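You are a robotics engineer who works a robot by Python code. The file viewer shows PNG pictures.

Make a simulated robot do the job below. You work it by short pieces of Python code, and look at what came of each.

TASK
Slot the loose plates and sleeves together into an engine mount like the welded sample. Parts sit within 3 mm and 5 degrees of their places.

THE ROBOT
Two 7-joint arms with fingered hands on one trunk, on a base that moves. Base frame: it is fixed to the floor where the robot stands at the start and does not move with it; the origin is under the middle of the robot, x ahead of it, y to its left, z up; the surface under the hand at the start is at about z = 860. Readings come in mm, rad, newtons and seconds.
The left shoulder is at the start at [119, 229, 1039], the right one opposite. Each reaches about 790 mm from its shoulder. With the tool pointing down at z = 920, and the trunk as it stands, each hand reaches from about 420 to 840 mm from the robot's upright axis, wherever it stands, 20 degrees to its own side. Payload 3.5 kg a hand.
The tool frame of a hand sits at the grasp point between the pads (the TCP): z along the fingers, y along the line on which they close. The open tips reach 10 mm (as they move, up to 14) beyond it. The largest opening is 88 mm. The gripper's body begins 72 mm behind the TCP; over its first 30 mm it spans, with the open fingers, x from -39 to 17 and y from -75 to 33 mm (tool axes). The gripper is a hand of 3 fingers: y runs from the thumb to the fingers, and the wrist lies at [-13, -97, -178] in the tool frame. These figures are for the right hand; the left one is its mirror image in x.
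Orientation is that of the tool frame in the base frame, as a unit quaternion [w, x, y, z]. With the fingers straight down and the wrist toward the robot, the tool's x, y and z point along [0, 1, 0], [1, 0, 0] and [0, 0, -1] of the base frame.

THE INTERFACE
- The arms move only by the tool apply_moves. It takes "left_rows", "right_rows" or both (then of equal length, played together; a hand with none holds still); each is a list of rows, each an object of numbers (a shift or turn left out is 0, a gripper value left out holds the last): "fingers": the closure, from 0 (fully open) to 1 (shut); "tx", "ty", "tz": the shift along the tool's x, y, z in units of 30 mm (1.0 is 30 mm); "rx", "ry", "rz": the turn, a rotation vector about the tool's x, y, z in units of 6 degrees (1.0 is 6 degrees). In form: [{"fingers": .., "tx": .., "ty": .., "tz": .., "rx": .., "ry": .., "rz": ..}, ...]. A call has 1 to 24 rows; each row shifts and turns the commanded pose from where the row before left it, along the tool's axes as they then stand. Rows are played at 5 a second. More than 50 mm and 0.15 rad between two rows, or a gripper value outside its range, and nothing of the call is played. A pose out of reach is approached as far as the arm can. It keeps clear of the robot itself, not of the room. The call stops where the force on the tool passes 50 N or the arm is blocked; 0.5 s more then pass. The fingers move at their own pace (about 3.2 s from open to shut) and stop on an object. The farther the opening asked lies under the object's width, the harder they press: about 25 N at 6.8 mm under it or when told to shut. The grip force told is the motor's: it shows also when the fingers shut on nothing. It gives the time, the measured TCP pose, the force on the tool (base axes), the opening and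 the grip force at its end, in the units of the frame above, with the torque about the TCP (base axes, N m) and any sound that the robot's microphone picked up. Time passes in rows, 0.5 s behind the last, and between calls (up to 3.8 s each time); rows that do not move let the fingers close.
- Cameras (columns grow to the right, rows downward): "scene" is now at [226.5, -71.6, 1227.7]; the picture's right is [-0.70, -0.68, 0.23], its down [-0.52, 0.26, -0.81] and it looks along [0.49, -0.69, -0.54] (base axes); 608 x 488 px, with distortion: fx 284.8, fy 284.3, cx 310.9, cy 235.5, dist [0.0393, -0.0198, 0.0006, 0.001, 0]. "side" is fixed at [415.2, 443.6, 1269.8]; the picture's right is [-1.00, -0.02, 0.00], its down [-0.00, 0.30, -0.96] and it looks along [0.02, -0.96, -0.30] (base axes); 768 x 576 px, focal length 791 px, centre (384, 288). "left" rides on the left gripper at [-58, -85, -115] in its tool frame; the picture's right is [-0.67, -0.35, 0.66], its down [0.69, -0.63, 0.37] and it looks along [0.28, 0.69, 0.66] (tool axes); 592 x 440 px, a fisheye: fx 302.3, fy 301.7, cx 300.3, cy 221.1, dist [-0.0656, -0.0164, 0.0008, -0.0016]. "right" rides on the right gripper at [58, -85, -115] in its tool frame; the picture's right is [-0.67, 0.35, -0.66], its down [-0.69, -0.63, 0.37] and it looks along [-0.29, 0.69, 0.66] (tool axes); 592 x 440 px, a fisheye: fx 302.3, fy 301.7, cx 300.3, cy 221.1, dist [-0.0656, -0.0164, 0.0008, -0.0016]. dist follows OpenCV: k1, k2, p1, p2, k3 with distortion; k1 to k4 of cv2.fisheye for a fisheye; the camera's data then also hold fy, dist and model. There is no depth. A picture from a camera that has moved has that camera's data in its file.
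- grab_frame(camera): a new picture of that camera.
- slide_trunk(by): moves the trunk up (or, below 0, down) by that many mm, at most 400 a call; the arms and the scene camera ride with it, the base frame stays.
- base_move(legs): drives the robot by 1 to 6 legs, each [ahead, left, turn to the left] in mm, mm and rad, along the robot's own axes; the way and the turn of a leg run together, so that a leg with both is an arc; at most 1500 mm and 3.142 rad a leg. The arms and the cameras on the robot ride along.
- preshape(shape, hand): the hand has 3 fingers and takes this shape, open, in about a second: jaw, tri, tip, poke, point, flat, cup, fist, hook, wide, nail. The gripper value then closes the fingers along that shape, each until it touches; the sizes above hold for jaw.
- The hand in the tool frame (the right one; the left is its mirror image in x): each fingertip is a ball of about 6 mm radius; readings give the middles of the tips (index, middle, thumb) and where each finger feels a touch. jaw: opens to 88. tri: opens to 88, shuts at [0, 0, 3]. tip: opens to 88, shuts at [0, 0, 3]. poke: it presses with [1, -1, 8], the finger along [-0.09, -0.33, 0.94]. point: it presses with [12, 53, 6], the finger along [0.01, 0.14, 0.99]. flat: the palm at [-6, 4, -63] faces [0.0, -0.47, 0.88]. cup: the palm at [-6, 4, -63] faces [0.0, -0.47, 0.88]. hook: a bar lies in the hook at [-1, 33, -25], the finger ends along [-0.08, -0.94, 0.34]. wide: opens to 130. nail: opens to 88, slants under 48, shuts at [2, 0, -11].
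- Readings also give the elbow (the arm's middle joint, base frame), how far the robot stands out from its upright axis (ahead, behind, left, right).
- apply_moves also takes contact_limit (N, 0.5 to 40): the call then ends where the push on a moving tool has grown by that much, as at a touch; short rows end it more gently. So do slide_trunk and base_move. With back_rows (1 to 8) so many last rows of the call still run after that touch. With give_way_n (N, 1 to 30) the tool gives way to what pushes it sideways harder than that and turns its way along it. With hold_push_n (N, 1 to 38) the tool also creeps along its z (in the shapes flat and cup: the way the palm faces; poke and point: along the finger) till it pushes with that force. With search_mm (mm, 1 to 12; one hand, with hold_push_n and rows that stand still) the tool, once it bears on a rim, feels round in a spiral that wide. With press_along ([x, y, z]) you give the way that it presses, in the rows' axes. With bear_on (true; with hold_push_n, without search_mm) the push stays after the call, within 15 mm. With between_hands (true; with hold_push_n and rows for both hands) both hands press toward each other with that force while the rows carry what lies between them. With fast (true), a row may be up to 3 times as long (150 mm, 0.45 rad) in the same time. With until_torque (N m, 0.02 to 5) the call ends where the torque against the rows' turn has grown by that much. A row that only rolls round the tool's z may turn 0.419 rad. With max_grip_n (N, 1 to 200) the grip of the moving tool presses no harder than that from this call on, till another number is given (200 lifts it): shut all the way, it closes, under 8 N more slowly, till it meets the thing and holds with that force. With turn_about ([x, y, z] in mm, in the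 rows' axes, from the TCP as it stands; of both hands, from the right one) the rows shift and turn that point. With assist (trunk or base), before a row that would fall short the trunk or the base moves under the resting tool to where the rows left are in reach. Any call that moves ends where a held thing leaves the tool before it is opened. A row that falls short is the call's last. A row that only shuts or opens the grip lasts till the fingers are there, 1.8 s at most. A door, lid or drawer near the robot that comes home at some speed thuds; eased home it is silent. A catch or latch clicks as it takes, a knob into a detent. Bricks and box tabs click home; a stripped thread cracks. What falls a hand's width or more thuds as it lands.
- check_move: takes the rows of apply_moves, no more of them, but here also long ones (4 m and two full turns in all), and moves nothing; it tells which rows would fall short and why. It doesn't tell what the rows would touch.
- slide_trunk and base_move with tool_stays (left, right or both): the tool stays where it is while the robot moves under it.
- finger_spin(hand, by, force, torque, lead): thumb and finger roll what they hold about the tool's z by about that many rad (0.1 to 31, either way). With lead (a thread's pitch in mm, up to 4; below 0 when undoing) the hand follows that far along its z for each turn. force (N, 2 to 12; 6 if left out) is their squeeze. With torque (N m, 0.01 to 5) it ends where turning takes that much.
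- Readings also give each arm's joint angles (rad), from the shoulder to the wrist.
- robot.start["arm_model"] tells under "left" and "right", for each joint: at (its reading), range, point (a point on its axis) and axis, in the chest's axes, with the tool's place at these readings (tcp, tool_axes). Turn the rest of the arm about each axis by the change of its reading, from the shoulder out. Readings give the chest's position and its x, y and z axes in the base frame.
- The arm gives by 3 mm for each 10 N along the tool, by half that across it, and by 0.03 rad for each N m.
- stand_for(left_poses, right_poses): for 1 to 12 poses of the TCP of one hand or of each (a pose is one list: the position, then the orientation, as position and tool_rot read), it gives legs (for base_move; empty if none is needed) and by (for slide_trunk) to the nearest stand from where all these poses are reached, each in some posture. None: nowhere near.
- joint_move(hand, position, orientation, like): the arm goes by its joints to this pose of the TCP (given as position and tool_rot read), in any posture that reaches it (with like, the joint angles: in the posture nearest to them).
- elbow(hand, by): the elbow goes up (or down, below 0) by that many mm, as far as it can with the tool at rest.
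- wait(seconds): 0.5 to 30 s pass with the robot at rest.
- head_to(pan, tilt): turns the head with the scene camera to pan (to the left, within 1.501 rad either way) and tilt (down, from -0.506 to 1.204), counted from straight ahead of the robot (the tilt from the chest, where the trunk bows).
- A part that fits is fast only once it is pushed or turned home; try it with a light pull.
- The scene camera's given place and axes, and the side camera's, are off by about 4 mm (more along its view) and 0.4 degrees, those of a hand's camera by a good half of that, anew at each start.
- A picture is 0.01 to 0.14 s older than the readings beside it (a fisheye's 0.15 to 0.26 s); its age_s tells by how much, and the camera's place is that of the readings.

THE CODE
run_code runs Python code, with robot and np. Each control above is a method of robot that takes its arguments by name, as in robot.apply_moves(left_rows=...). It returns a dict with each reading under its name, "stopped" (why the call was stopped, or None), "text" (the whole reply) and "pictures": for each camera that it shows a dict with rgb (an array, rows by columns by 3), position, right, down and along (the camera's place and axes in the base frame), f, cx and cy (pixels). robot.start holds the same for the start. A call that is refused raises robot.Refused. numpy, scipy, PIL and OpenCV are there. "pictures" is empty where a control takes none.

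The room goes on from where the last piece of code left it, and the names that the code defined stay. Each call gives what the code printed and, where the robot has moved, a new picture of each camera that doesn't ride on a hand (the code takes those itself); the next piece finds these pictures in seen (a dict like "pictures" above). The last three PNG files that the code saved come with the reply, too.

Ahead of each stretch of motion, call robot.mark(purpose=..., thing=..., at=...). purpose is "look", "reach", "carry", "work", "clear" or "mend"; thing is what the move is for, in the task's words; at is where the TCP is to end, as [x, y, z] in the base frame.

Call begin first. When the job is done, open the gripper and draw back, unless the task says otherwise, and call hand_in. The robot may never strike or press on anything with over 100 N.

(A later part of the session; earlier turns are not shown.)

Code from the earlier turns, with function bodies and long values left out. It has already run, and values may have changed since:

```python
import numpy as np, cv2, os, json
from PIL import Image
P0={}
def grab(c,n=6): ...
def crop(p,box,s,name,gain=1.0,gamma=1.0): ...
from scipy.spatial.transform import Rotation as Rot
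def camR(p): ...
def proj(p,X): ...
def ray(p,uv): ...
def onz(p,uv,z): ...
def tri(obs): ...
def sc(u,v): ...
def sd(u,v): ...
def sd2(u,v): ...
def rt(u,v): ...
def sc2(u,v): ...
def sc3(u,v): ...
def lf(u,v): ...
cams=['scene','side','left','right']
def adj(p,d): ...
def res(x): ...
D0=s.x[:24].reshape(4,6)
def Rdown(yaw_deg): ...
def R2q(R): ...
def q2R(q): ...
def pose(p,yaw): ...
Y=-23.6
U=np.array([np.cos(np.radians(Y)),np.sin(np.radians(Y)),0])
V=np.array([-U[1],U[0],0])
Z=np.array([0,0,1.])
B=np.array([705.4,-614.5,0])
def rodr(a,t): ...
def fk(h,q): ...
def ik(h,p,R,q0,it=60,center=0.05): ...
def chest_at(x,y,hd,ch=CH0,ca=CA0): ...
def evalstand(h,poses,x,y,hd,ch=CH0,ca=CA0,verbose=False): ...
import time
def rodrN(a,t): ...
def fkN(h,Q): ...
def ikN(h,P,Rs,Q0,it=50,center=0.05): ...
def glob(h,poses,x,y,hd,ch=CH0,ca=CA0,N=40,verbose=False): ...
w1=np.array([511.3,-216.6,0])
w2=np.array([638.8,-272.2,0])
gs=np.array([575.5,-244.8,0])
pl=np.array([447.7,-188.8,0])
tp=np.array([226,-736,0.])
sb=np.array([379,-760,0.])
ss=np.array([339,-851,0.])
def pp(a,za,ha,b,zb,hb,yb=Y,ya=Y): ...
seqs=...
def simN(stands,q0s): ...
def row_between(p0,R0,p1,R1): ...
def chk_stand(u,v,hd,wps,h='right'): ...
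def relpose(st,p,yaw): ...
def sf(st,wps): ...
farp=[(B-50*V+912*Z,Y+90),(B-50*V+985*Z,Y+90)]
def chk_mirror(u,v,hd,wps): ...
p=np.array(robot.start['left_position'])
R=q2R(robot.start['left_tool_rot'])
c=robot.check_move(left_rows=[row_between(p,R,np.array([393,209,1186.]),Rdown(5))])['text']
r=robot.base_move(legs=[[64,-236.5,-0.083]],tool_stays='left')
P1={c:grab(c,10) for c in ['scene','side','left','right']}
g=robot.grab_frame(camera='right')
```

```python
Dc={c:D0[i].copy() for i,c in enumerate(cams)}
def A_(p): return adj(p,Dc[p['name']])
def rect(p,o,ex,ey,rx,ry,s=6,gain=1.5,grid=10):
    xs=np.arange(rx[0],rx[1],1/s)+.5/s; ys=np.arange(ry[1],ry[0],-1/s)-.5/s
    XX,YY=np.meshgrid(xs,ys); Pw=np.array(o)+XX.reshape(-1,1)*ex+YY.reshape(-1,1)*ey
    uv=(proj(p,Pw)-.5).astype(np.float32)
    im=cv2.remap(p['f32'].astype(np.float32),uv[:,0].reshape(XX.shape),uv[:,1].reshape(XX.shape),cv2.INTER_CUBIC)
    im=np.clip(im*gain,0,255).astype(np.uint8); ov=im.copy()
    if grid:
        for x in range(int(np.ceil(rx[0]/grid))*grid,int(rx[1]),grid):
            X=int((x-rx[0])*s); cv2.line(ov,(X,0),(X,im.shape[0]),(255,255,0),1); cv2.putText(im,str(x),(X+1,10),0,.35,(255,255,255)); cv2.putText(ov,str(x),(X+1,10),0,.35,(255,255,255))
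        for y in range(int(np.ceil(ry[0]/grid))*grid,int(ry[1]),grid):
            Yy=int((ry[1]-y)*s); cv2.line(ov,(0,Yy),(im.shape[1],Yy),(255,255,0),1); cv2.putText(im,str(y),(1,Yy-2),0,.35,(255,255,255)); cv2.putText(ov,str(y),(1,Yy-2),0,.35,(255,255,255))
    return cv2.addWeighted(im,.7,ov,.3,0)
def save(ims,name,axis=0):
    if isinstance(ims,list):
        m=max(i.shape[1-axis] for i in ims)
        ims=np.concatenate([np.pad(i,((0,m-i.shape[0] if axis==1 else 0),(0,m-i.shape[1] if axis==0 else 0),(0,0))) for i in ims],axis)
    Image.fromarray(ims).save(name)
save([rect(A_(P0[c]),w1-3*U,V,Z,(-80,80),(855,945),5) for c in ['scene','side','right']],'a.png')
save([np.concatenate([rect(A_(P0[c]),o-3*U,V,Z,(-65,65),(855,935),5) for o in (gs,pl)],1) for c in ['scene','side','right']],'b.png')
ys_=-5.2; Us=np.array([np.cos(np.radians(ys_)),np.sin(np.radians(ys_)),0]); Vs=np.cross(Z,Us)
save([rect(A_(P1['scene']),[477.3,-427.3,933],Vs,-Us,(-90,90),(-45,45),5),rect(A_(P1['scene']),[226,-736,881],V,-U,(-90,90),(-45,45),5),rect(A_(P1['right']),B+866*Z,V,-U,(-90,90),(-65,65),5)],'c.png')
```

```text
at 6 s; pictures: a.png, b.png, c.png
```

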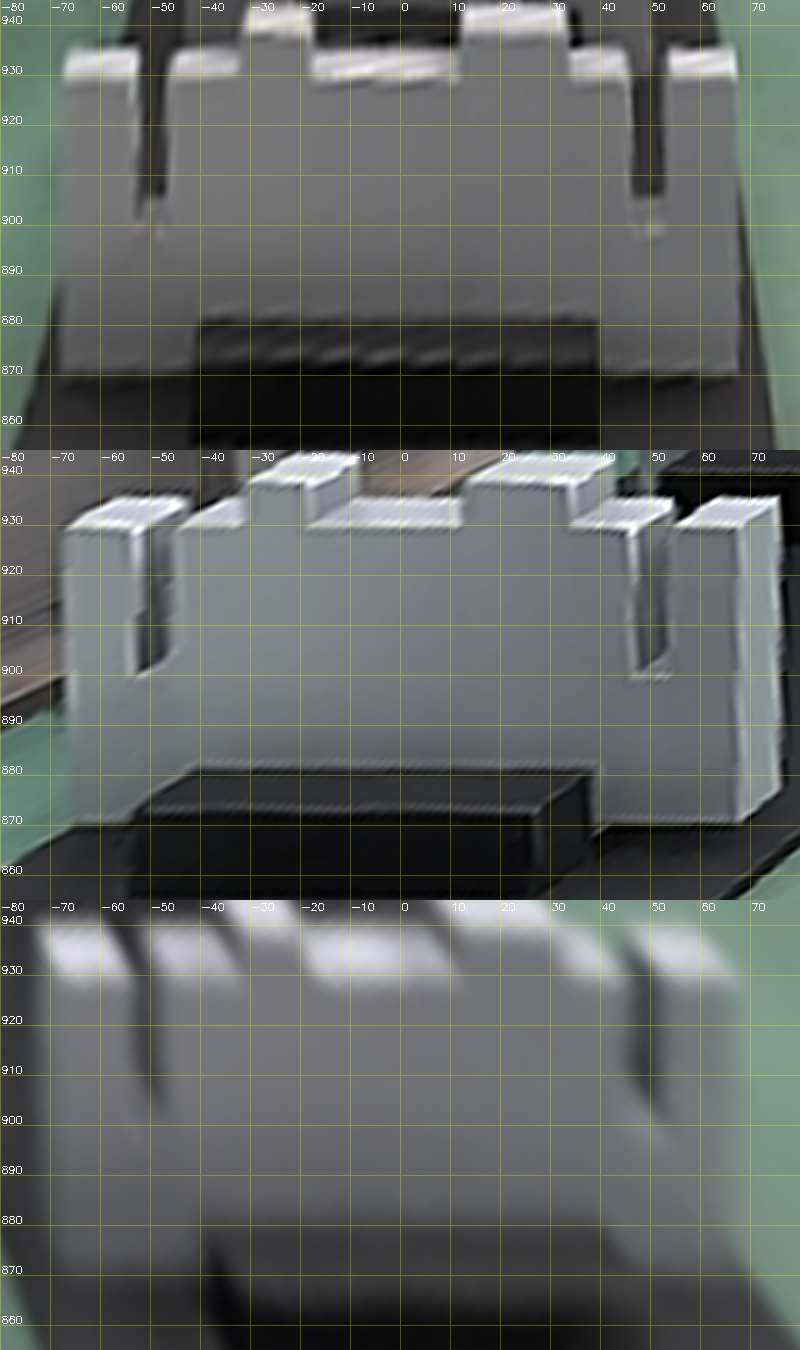

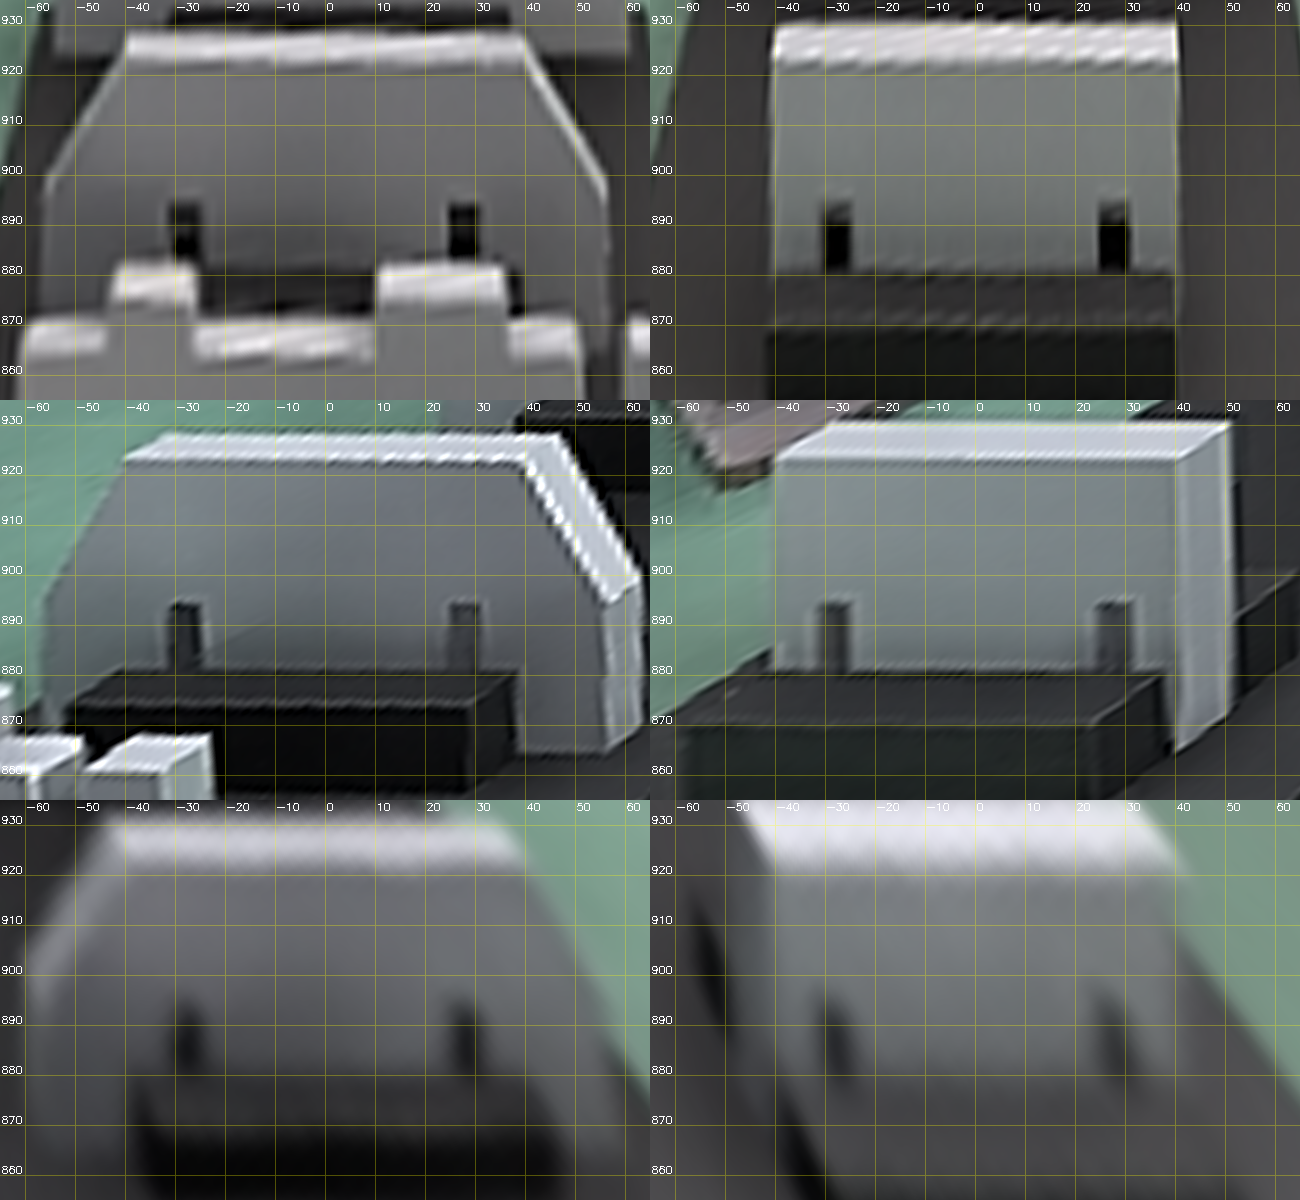

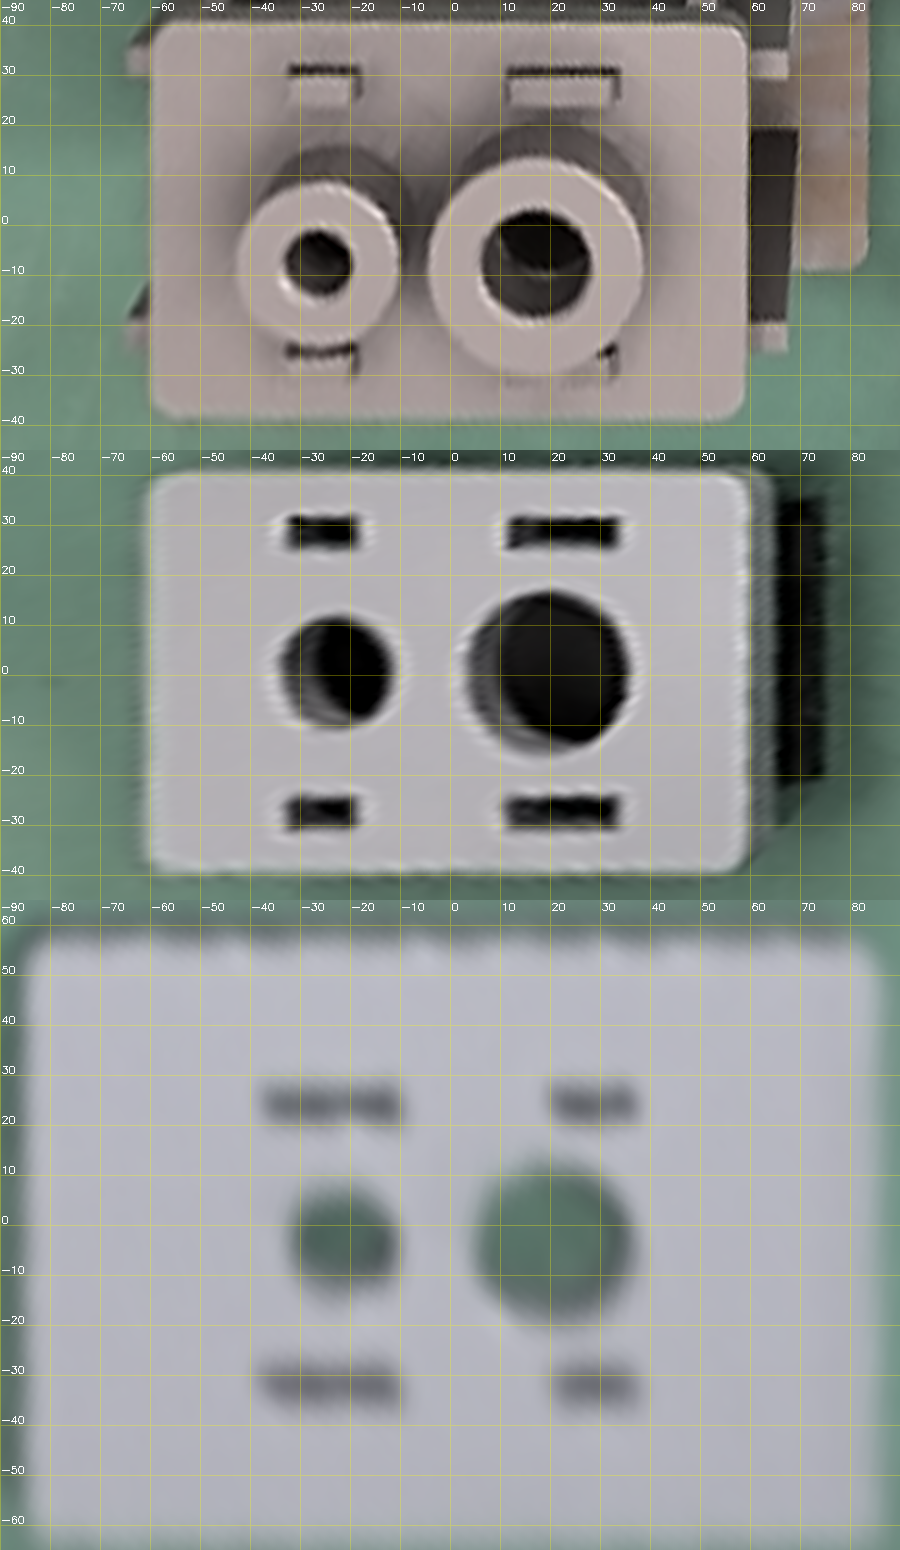

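```python
from scipy.ndimage import map_coordinates, gaussian_filter
from scipy.spatial import cKDTree
S=dict(t=6.,wl=67.3,wh=60.,hs=50.,hw=3.5,hd=30.,ta0=12.5,ta1=34.,tb0=-32.,tb1=-18.,th=8.,ba0=20.,ba1=36.,bb0=-38.,bb1=-10.,bh=5.5,
       cw=40.3,ch=59.5,cs=28.,csw=3.5,cd=30.5,gw=56.,gh=30.,gt=40.,
       tl=60.,tw=40.,sa=28.,sw=3.5,tsa0=12.,tsa1=34.5,tsb0=-32.5,tsb1=-17.5,hb=20.,hsm=-22.,rb=16.5,rs=11.5,
       bl=85.,bw=60.,bsa0=19.5,bsa1=36.5,bsb0=-38.5,bsb1=-9.5,bsw=3.5,rbb=16.5,rsb=11.5,
       fb=21.,fs=16.,ob=16.,os=11.,ib=11.,is_=6.5,fh=10.,sl=72.)
def circ(cx,cy,r,n=32): t=np.arange(n)*2*np.pi/n; return np.c_[cx+r*np.cos(t),cy+r*np.sin(t)]*1.0
def box2(x0,x1,y0,y1): return np.array([[x0,y0],[x1,y0],[x1,y1],[x0,y1]],float)
def rbox(w,l,r):
    o=[]
    for k,(sx,sy) in enumerate([(1,1),(-1,1),(-1,-1),(1,-1)]):
        for t in np.linspace(0,np.pi/2,4)+k*np.pi/2: o.append([sx*(w-r)+r*np.cos(t),sy*(l-r)+r*np.sin(t)])
    return np.array(o)
def shape(kind,S):
    # list of (axis, t0, t1, loops); axis 0: 2D=(b,z); axis 2: 2D=(a,b)
    g=type('o',(),S); t=g.t
    if kind=='wall':
        H=g.wh
        o=[(-g.wl,0),(g.bb0,0),(g.bb0,-g.bh),(g.bb1,-g.bh),(g.bb1,0),(g.ba0,0),(g.ba0,-g.bh),(g.ba1,-g.bh),(g.ba1,0),(g.wl,0),(g.wl,H),(g.hs+g.hw,H),(g.hs+g.hw,H-g.hd),(g.hs-g.hw,H-g.hd),(g.hs-g.hw,H),
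           (g.ta1,H),(g.ta1,H+g.th),(g.ta0,H+g.th),(g.ta0,H),(g.tb1,H),(g.tb1,H+g.th),(g.tb0,H+g.th),(g.tb0,H),(-g.hs+g.hw,H),(-g.hs+g.hw,H-g.hd),(-g.hs-g.hw,H-g.hd),(-g.hs-g.hw,H),(-g.wl,H)]
        return [(0,-t/2,t/2,[np.array(o,float)])]
    if kind in('plain','gus'):
        w=g.cw if kind=='plain' else g.gw
        o=[(-w,0)]
        for c in(-g.cs,g.cs): o+=[(c-g.csw,0),(c-g.csw,g.cd),(c+g.csw,g.cd),(c+g.csw,0)]
        o+=[(w,0)]+([(w,g.ch),(-w,g.ch)] if kind=='plain' else [(w,g.gh),(g.gt,g.ch),(-g.gt,g.ch),(-w,g.gh)])
        return [(0,-t/2,t/2,[np.array(o,float)])]
    if kind=='top':
        L=[rbox(g.tw,g.tl,5),circ(0,g.hb,g.rb),circ(0,g.hsm,g.rs)]
        for a in(-g.sa,g.sa): L+=[box2(a-g.sw,a+g.sw,g.tsa0,g.tsa1),box2(a-g.sw,a+g.sw,g.tsb0,g.tsb1)]
        return [(2,-t,0,L)]
    if kind=='base':
        L=[rbox(g.bw,g.bl,5),circ(0,g.hb,g.rbb),circ(0,g.hsm,g.rsb)]
        for a in(-g.sa,g.sa): L+=[box2(a-g.bsw,a+g.bsw,g.bsa0,g.bsa1),box2(a-g.bsw,a+g.bsw,g.bsb0,g.bsb1)]
        return [(2,-t,0,L)]
    if kind in('big','small'):
        f,o,i=(g.fb,g.ob,g.ib) if kind=='big' else (g.fs,g.os,g.is_)
        return [(2,-g.fh,0,[circ(0,0,f),circ(0,0,i)]),(2,-g.fh-g.sl,-g.fh,[circ(0,0,o)])]
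    if kind=='rail': return [(2,0,18,[box2(-12,12,-40,40)])]
def to3(ax,xy,t): return np.c_[np.full(len(xy),t),xy] if ax==0 else np.c_[xy,np.full(len(xy),t)]
def segs(kind,S,camloc=None):
    A=[];Bq=[]
    for ax,t0,t1,L in shape(kind,S):
        for l in L:
            for t in(t0,t1): A.append(to3(ax,l,t)); Bq.append(to3(ax,np.roll(l,-1,0),t))
        if kind in('big','small') and camloc is not None:
            r=L[0][0,0]; d=np.hypot(*camloc[:2]); a0=np.arctan2(camloc[1],camloc[0]); da=np.arccos(min(r/d,1))
            xy=r*np.array([[np.cos(a0+da),np.sin(a0+da)],[np.cos(a0-da),np.sin(a0-da)]]); A.append(to3(2,xy,t0)); Bq.append(to3(2,xy,t1))
    return np.concatenate(A),np.concatenate(Bq)
MK={}
def masks():
    for k in['wall','plain','gus','top','base','big','small','rail']:
        MK[k]=[]
        for ax,t0,t1,L in shape(k,S):
            m=np.zeros((2000,2000),np.uint8)
            for j,l in enumerate(L): cv2.fillPoly(m,[np.round((l+100)*10).astype(np.int32)],int(j==0))
            lo=np.r_[to3(ax,L[0],t0+.2),to3(ax,L[0],t1-.2)]
            MK[k].append((ax,lo.min(0),lo.max(0),cv2.erode(m,np.ones((5,5),np.uint8))>0))
masks()
def occluded(Xw,c,objs):
    oc=np.zeros(len(Xw),bool)
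    for kind,p,R in objs:
        X=(Xw-p)@R; cc=(c-p)@R; d=cc-X; d[np.abs(d)<1e-9]=1e-9
        for ax,lo,hi,m in MK[kind]:
            ta=(lo-X)/d; tb=(hi-X)/d
            s0=np.maximum(np.minimum(ta,tb).max(1),0); s1=np.minimum(np.maximum(ta,tb).min(1),1)
            i=np.where((s1>s0)&~oc)[0]
            if not len(i): continue
            s=s0[i,None]+(s1-s0)[i,None]*np.linspace(0,1,14)
            Q=X[i,None]+s[...,None]*d[i,None]; q=Q[...,1:] if ax==0 else Q[...,:2]
            q=np.clip(np.round((q+100)*10).astype(int),0,1999)
            oc[i]|=m[q[...,1],q[...,0]].any(1)
    return oc
OBJ={}
def Rz(d): return rodr([0,0,1],np.radians(d))
def addobj(n,kind,p,R,sig=(5,5,.3,.003,.003,.05),held=False,fit=True):
    OBJ[n]=dict(kind=kind,p=np.array(p,float),R=R.copy(),p0=np.array(p,float),R0=R.copy(),sig=np.array(sig,float),held=held,fit=fit)
VIEW={}
def addview(n,p,objs,st=None,mask=None):
    v=dict(p=p,objs=list(objs),d=np.zeros(6),mask=mask)
    if st is not None: v['tp']=np.array(st['right_position']); v['tR']=q2R(st['right_tool_rot'])
    a=p['f32']; y=a@[.299,.587,.114]
    v['im']=[gaussian_filter(x,.5) for x in (y,1.0*(a[...,0]-a[...,1]),.7*(a[...,2]-a[...,1]))]
    VIEW[n]=v
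def vcam(v): return adj(v['p'],Dc[v['p']['name']]+v['d'])
def opose(o,v):
    if not o['held']: return o['p'],o['R']
    return v['tp']+v['tR']@o['p'],v['tR']@o['R']
def ocam(o,v): return adj(v['p'],Dc['right']) if (o['held'] and v['p']['name']=='right') else vcam(v)
def samples(v,step=3.):
    out={}; al=[(OBJ[n]['kind'],)+opose(OBJ[n],v) for n in v['objs']]; H,Wd=v['p']['rgb'].shape[:2]
    for n in v['objs']:
        o=OBJ[n]; c=ocam(o,v); p,R=opose(o,v); cl=(c['position']-p)@R
        A,Bq=segs(o['kind'],S,cl); L=np.linalg.norm(proj(c,A@R.T+p)-proj(c,Bq@R.T+p),axis=1)
        k=np.clip(np.round(L/step),1,80).astype(int); ei=np.repeat(np.arange(len(A)),k); fr=np.concatenate([(np.arange(j)+.5)/j for j in k])
        X=(A[ei]+(Bq-A)[ei]*fr[:,None])@R.T+p; T=(Bq-A)[ei]@R.T; T/=np.linalg.norm(T,axis=1)[:,None]
        uv=proj(c,X); tg=proj(c,X+.1*T)-uv; tg/=np.linalg.norm(tg,axis=1)[:,None]+1e-12
        ok=(uv[:,0]>5)&(uv[:,0]<Wd-5)&(uv[:,1]>5)&(uv[:,1]<H-5)&((X-c['position'])@c['along']>.3*np.linalg.norm(X-c['position'],axis=1))
        if c.get('model')=='fisheye': ok&=np.hypot(uv[:,0]-c['cx'],uv[:,1]-c['cy'])<290
        ok&=~occluded(X,c['position'],al)
        if v['mask'] is not None: ok&=~v['mask'][np.clip(uv[:,1].astype(int),0,H-1),np.clip(uv[:,0].astype(int),0,Wd-1)]
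        out[n]=dict(ei=ei[ok],fr=fr[ok],uv=uv[ok],tg=tg[ok],cl=cl,len=np.minimum((L/k)[ei][ok]/step,1))
    return out
def measure(v,rad,sep=None):
    sm=samples(v); dn=samples(v,.8); alluv=np.concatenate([s['uv'] for s in dn.values()])
    if not len(alluv): return {}
    tree=cKDTree(alluv); out={}
    sep=sep or (3.5 if v['p'].get('model')=='fisheye' else 2.2)
    for n,s in sm.items():
        if not OBJ[n]['fit'] or not len(s['uv']): continue
        uv,tg=s['uv'],s['tg']; nr=np.c_[-tg[:,1],tg[:,0]]; ok=np.ones(len(uv),bool)
        for i,nb in enumerate(tree.query_ball_point(uv,sep)):
            if len(nb): 
                dd=alluv[nb]-uv[i]; ok[i]=not (np.abs(dd@nr[i])>.35+.45*np.abs(dd@tg[i])).any()
        ds=np.arange(-rad-.5,rad+.51,.25); G=0
        Pp=uv[:,None,None]+ds[None,:,None,None]*nr[:,None,None]+np.array([-1,0,1.])[None,None,:,None]*tg[:,None,None]-.5
        mx=Pp[...,0].reshape(len(uv),-1).astype(np.float32); my=Pp[...,1].reshape(len(uv),-1).astype(np.float32)
        for im in v['im']:
            pr=cv2.remap(im.astype(np.float32),mx,my,cv2.INTER_CUBIC).reshape(len(uv),len(ds),3).mean(2)
            G=G+(pr[:,4:]-pr[:,:-4])**2
        G=gaussian_filter(np.sqrt(G),(0,1.2),mode='nearest'); d2=ds[2:-2]
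        pk=np.zeros_like(G); pk[:,1:-1]=G[:,1:-1]*((G[:,1:-1]>G[:,:-2])&(G[:,1:-1]>=G[:,2:]))
        j=(pk*np.exp(-d2**2/(2*(rad/1.5)**2))).argmax(1); i=np.arange(len(uv)); g=pk[i,j]; j=np.clip(j,1,len(d2)-2)
        den=G[i,j-1]-2*G[i,j]+G[i,j+1]; off=d2[j]+.25*.5*(G[i,j-1]-G[i,j+1])/np.minimum(den,-1e-9)
        ok&=g>2.0
        out[n]=dict(ei=s['ei'][ok],fr=s['fr'][ok],nr=nr[ok],m=(uv+off[:,None]*nr)[ok],w=(np.minimum(g/8,1)*np.sqrt(s['len']))[ok],cl=s['cl'])
    return out
S0=dict(S); CSIG={c:np.r_[3,3,5,.005,.005,.005]*(1 if c in('scene','side') else .6) for c in cams}
VSIG={'scene':np.r_[1,1,.5,.003,.003,.003],'side':np.full(6,1e-6),'left':np.r_[.5,.5,.5,.003,.003,.003],'right':np.r_[.5,.5,.5,.003,.003,.003]}
def fit(views,objs,cam=(),shp=(),rads=(3,2,1.5,1.5),vd=True,sig=.7,verbose=True):
    ix={};k=0
    for key in [('c',c) for c in cam]+([('v',v) for v in views] if vd else [])+[('o',o) for o in objs]: ix[key]=k;k+=6
    for s in shp: ix[('s',s)]=k;k+=1
    for rad in rads:
        M={vn:measure(VIEW[vn],rad) for vn in views}
        for it in range(3):
            Hh=np.zeros((k,k)); gq=np.zeros(k); stat={}
            for vn in views:
                v=VIEW[vn]; cn=v['p']['name']
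                for n,m in M[vn].items():
                    if not len(m['ei']): continue
                    o=OBJ[n]; c=ocam(o,v); p,R=opose(o,v); Rc=camR(c)
                    def loc(S_):
                        A,Bq=segs(o['kind'],S_,m['cl']); return A[m['ei']]+(Bq-A)[m['ei']]*m['fr'][:,None]
                    Xl=loc(S); X=Xl@R.T+p; uv=proj(c,X); r=((uv-m['m'])*m['nr']).sum(1)
                    gX=np.stack([((proj(c,X+.01*e)-uv)*m['nr']).sum(1)/.01 for e in np.eye(3)],1)
                    cols=[];Js=[]
                    gc=gX@Rc.T; Jc=np.c_[-gc,np.cross((X-c['position'])@Rc.T,gc)]
                    if('c',cn) in ix: cols+=range(ix['c',cn],ix['c',cn]+6); Js.append(Jc)
                    if('v',vn) in ix and not(o['held'] and cn=='right'): cols+=range(ix['v',vn],ix['v',vn]+6); Js.append(Jc)
                    if('o',n) in ix:
                        F=v['tR'] if o['held'] else np.eye(3)
                        cols+=range(ix['o',n],ix['o',n]+6); Js.append(np.c_[gX@F,np.cross(X-p,gX)@F])
                    if shp:
                        if it==0: m['dS']={s:d for s in shp for d in [(loc({**S,s:S[s]+.01})-Xl)/.01] if np.abs(d).max()>0}
                        for s,d in m['dS'].items(): cols.append(ix['s',s]); Js.append(((d@R.T)*gX).sum(1)[:,None])
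                    stat[vn,n]=(len(r),round(float(np.median(np.abs(r))),2))
                    if not cols: continue
                    J=np.concatenate(Js,1); w=(m['w']/sig)**2/(1+(r/max(.35,rad/5))**2)
                    Hh[np.ix_(cols,cols)]+=J.T@(J*w[:,None]); gq[cols]+=J.T@(w*r)
            for (ty,n),i in ix.items():
                if ty=='c': e,sg=Dc[n],CSIG[n]
                elif ty=='v': e,sg=VIEW[n]['d'],VIEW[n].get('sig',VSIG[VIEW[n]['p']['name']])
                elif ty=='o': o=OBJ[n]; e,sg=np.r_[o['p']-o['p0'],Rot.from_matrix(o['R']@o['R0'].T).as_rotvec()],o['sig']
                else: e,sg=np.array([S[n]-S0[n]]),np.array([.7])
                j=np.arange(i,i+len(e)); Hh[j,j]+=1/sg**2; gq[j]+=e/sg**2
            dx=-np.linalg.solve(Hh,gq)
            for (ty,n),i in ix.items():
                if ty=='c': Dc[n]=Dc[n]+dx[i:i+6]
                elif ty=='v': VIEW[n]['d']=VIEW[n]['d']+dx[i:i+6]
                elif ty=='o': o=OBJ[n]; o['p']=o['p']+dx[i:i+3]; o['R']=Rot.from_rotvec(dx[i+3:i+6]).as_matrix()@o['R']
                else: S[n]+=dx[i]
        if shp: masks()
    sdv=np.sqrt(np.diag(np.linalg.inv(Hh)))
    if verbose:
        for (ty,n),i in ix.items():
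            if ty=='c': print('cam',n,Dc[n][:3],np.degrees(Dc[n][3:]),'+-',sdv[i:i+3])
            if ty=='v': print('view',n,VIEW[n]['d'][:3],np.degrees(VIEW[n]['d'][3:]),{o:s for (vv,o),s in stat.items() if vv==n})
            if ty=='o': print('obj',n,OBJ[n]['p'],eul(OBJ[n]['R'] if not OBJ[n]['held'] else Rdown(0)@OBJ[n]['R']),'+-',sdv[i:i+3],np.degrees(sdv[i+3:i+6]))
        if shp: print({s:round(float(S[s]),2) for s in shp})
def eul(R): return Rot.from_matrix(R).as_euler('xyz',degrees=True)
def overlay(vn,box=None,s=4,gain=1.4,objs=None):
    v=VIEW[vn]; sm=samples(v,1.5); sm={k:x for k,x in sm.items() if objs is None or k in objs}; H,Wd=v['p']['rgb'].shape[:2]
    if box is None:
        a=np.concatenate([x['uv'] for x in sm.values()]); box=(max(int(a[:,0].min())-10,0),max(int(a[:,1].min())-10,0),min(int(a[:,0].max())+10,Wd),min(int(a[:,1].max())+10,H))
    if s is None: s=max(1,int(1300/max(box[2]-box[0],box[3]-box[1])))
    im=np.ascontiguousarray(crop(v['p'],box,s,None,gain))
    for j,(n,x) in enumerate(sm.items()):
        for u in x['uv']: cv2.circle(im,tuple(np.round(((u-box[:2])*s-.5)*8).astype(int).tolist()),8,[(255,40,40),(255,255,0),(0,255,255),(255,0,255)][j%4],-1,cv2.LINE_AA,3)
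    return im
sw_=(5,5,1,.02,.02,.05)
addobj('w1','wall',w1+869.5*Z,Rz(Y),sw_); addobj('w2','wall',w2+869.5*Z,Rz(Y),sw_)
addobj('gus','gus',gs+864*Z,Rz(Y),sw_); addobj('plain','plain',pl+864*Z,Rz(Y),sw_)
for i,q in enumerate((w1,w2,gs,pl)): addobj(f'r{i}','rail',q-V+863.5*Z,Rz(Y),fit=False)
fl=(5,5,1,.001,.001,.05)
addobj('base','base',B+866*Z,Rz(Y),fl); addobj('top','top',tp+881*Z,Rz(Y),fl)
addobj('big','big',sb+945.5*Z,Rz(0),(5,5,1,.005,.005,1e-4)); addobj('small','small',ss+945.5*Z,Rz(0),(5,5,1,.005,.005,1e-4))
so=np.array([477.3,-427.3,0])
addobj('Stop','top',so+932*Z,Rz(-5.2),fl); addobj('Sbig','big',so+20*Vs+943*Z,Rz(0),(5,5,1,.001,.001,1e-4)); addobj('Ssmall','small',so-22*Vs+943*Z,Rz(0),(5,5,1,.001,.001,1e-4))
addobj('Sbase','base',so+866*Z,Rz(-5.2),fl)
addobj('Sw1','wall',so-28*Us+866*Z,Rz(-5.2),fit=False); addobj('Sw2','wall',so+28*Us+866*Z,Rz(-5.2),fit=False)
addobj('Sg','gus',so+50*Vs+866*Z,Rz(84.8),fit=False); addobj('Sp','plain',so-50*Vs+866*Z,Rz(84.8),fit=False)
ALL=list(OBJ)
def polymask(*polys,shape=(440,592)):
    m=np.zeros(shape,np.uint8)
    for p in polys: cv2.fillPoly(m,[np.array(p,np.int32)],1)
    return m>0
HM_open=polymask([(295,200),(385,152),(460,170),(592,170),(592,440),(440,440),(410,300),(290,368),(235,380),(225,345),(300,280),(325,245)])
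for c in cams: addview(c+'0',P0[c],ALL,mask=HM_open if c=='right' else None)
for c in ('scene','right','left'): addview(c+'1',P1[c],ALL,mask=HM_open if c=='right' else None)
for n in('scene0','left0','right0'): VIEW[n]['sig']=np.r_[1.5,1.5,1.5,.004,.004,.004]
t=time.time()
FO=[n for n in ALL if OBJ[n]['fit']]
fit(list(VIEW),FO,cams,rads=(3,2.5,2),verbose=False)
fit(list(VIEW),FO,cams,shp=list(S),rads=(1.5,1.5))
print(time.time()-t)
save(overlay('side0',s=3),'a.png'); save(overlay('right1',s=3),'b.png'); save(overlay('scene1',s=3),'c.png')
```

```text
cam scene [ 1.32  2.19 -9.19] [ 0.2   0.07 -0.19] +- [1.29 1.09 1.15]
cam side [-2.44 -0.4   1.89] [0.29 0.19 0.11] +- [1.62 1.07 2.04]
cam left [ 0.55 -0.76  1.79] [ 0.04 -0.05  0.02] +- [1.3  1.13 1.35]
cam right [ 0.77  0.68 -0.32] [-0.05  0.01  0.05] +- [1.09 1.11 1.13]
view scene0 [-0.25  0.28  0.09] [ 0.04 -0.02 -0.06] {'w1': (65, 0.13), 'w2': (29, 0.16), 'gus': (42, 0.16), 'plain': (63, 0.13), 'base': (29, 0.06), 'top': (84, 0.11), 'big': (55, 0.13), 'small': (38, 0.16), 'Stop': (46, 0.08), 'Sbig': (50, 0.09), 'Ssmall': (41, 0.13), 'Sbase': (16, 0.07)}
view side0 [-0. -0.  0.] [0. 0. 0.] {'w1': (148, 0.13), 'w2': (162, 0.14), 'gus': (110, 0.1), 'plain': (96, 0.06), 'base': (225, 0.1), 'top': (115, 0.12), 'big': (67, 0.18), 'small': (54, 0.26), 'Stop': (70, 0.23), 'Sbig': (66, 0.23), 'Ssmall': (42, 0.23), 'Sbase': (45, 0.19)}
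view left0 [-1.14  2.44 -1.3 ] [0.1  0.04 0.04] {'w1': (43, 0.14), 'w2': (19, 0.12), 'gus': (36, 0.15), 'plain': (35, 0.07), 'base': (15, 0.08), 'Stop': (9, 0.06), 'Sbig': (13, 0.12), 'Sbase': (5, 0.05)}
view right0 [ 0.52  0.16 -0.61] [-0.08 -0.06 -0.07] {'w1': (28, 0.25), 'w2': (11, 0.13), 'gus': (7, 0.26), 'plain': (35, 0.23), 'big': (51, 0.15), 'small': (19, 0.1), 'Stop': (41, 0.1), 'Sbig': (42, 0.27), 'Ssmall': (40, 0.13), 'Sbase': (38, 0.1)}
view scene1 [ 0.26  0.12 -0.1 ] [ 0.05  0.04 -0.04] {'w1': (4, 0.64), 'w2': (31, 0.09), 'plain': (35, 0.37), 'base': (151, 0.08), 'top': (138, 0.07), 'big': (99, 0.12), 'small': (84, 0.09), 'Stop': (121, 0.07), 'Sbig': (76, 0.18), 'Ssmall': (55, 0.13), 'Sbase': (144, 0.1)}
view right1 [0.   0.04 0.06] [-0.01  0.04  0.09] {'w1': (1, 0.35), 'w2': (2, 0.5), 'gus': (2, 0.68), 'base': (52, 0.09), 'top': (87, 0.08), 'big': (19, 0.2), 'small': (70, 0.14), 'Stop': (35, 0.09), 'Sbig': (39, 0.26), 'Ssmall': (36, 0.16), 'Sbase': (8, 0.11)}
view left1 [ 0.17 -0.33  0.19] [-0.01 -0.07 -0.  ] {'w1': (43, 0.11), 'w2': (18, 0.09), 'gus': (36, 0.15), 'plain': (35, 0.04), 'base': (16, 0.18), 'Stop': (10, 0.11), 'Sbig': (19, 0.26), 'Sbase': (4, 0.14)}
obj w1 [ 511.82 -215.91  869.24] [  0.01  -0.1  -23.65] +- [1.06 1.09 0.44] [0.23 0.21 0.15]
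obj w2 [ 639.98 -271.84  869.32] [  0.13  -0.01 -23.54] +- [1.14 1.11 0.44] [0.22 0.27 0.17]
obj gus [ 576.02 -244.07  863.83] [ -0.09  -0.29 -23.54] +- [1.1  1.13 0.48] [0.39 0.34 0.27]
obj plain [ 447.74 -187.96  863.79] [  0.    -0.27 -23.63] +- [1.07 1.12 0.53] [0.41 0.31 0.21]
obj base [ 706.54 -614.46  865.98] [  0.01  -0.01 -23.57] +- [1.3  1.27 0.51] [0.05 0.05 0.21]
obj top [ 224.75 -735.9   880.95] [  0.     0.   -23.57] +- [1.29 1.29 0.52] [0.05 0.06 0.25]
obj big [ 378.29 -757.8   945.96] [-0.09 -0.04  0.  ] +- [1.26 1.36 0.5 ] [0.25 0.21 0.01]
obj small [ 338.41 -849.76  945.83] [-0.02  0.04 -0.  ] +- [1.36 1.56 0.59] [0.26 0.22 0.01]
obj Stop [ 477.01 -426.61  931.8 ] [-0.   -0.   -5.45] +- [1.03 1.03 0.34] [0.05 0.06 0.18]
obj Sbig [ 478.86 -406.88  943.24] [-0.  0. -0.] +- [1.03 1.02 0.35] [0.06 0.06 0.01]
obj Ssmall [ 474.85 -448.67  943.43] [-0. -0.  0.] +- [1.05 1.02 0.38] [0.06 0.06 0.01]
obj Sbase [ 476.98 -426.7   865.63] [ 0.   -0.   -5.45] +- [1.07 1.04 0.37] [0.05 0.06 0.14]
{'t': 6.05, 'wl': 67.69, 'wh': 59.75, 'hs': 49.95, 'hw': 3.13, 'hd': 29.75, 'ta0': 12.4, 'ta1': 33.69, 'tb0': -32.03, 'tb1': -18.24, 'th': 8.93, 'ba0': 20.0, 'ba1': 36.0, 'bb0': -38.0, 'bb1': -10.0, 'bh': 5.5, 'cw': 40.79, 'ch': 59.18, 'cs': 28.15, 'csw': 3.33, 'cd': 30.28, 'gw': 56.77, 'gh': 30.03, 'gt': 39.84, 'tl': 60.14, 'tw': 40.04, 'sa': 28.23, 'sw': 2.87, 'tsa0': 12.0, 'tsa1': 34.53, 'tsb0': -32.43, 'tsb1': -17.56, 'hb': 20.03, 'hsm': -22.08, 'rb': 16.26, 'rs': 11.09, 'bl': 85.08, 'bw': 60.02, 'bsa0': 19.5, 'bsa1': 36.5, 'bsb0': -38.5, 'bsb1': -9.5, 'bsw': 3.64, 'rbb': 16.18, 'rsb': 11.17, 'fb': 20.91, 'fs': 15.9, 'ob': 15.97, 'os': 10.94, 'ib': 10.22, 'is_': 6.17, 'fh': 10.68, 'sl': 70.68}
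6.198247671127319
at 6 s; pictures: a.png, b.png, c.png
```

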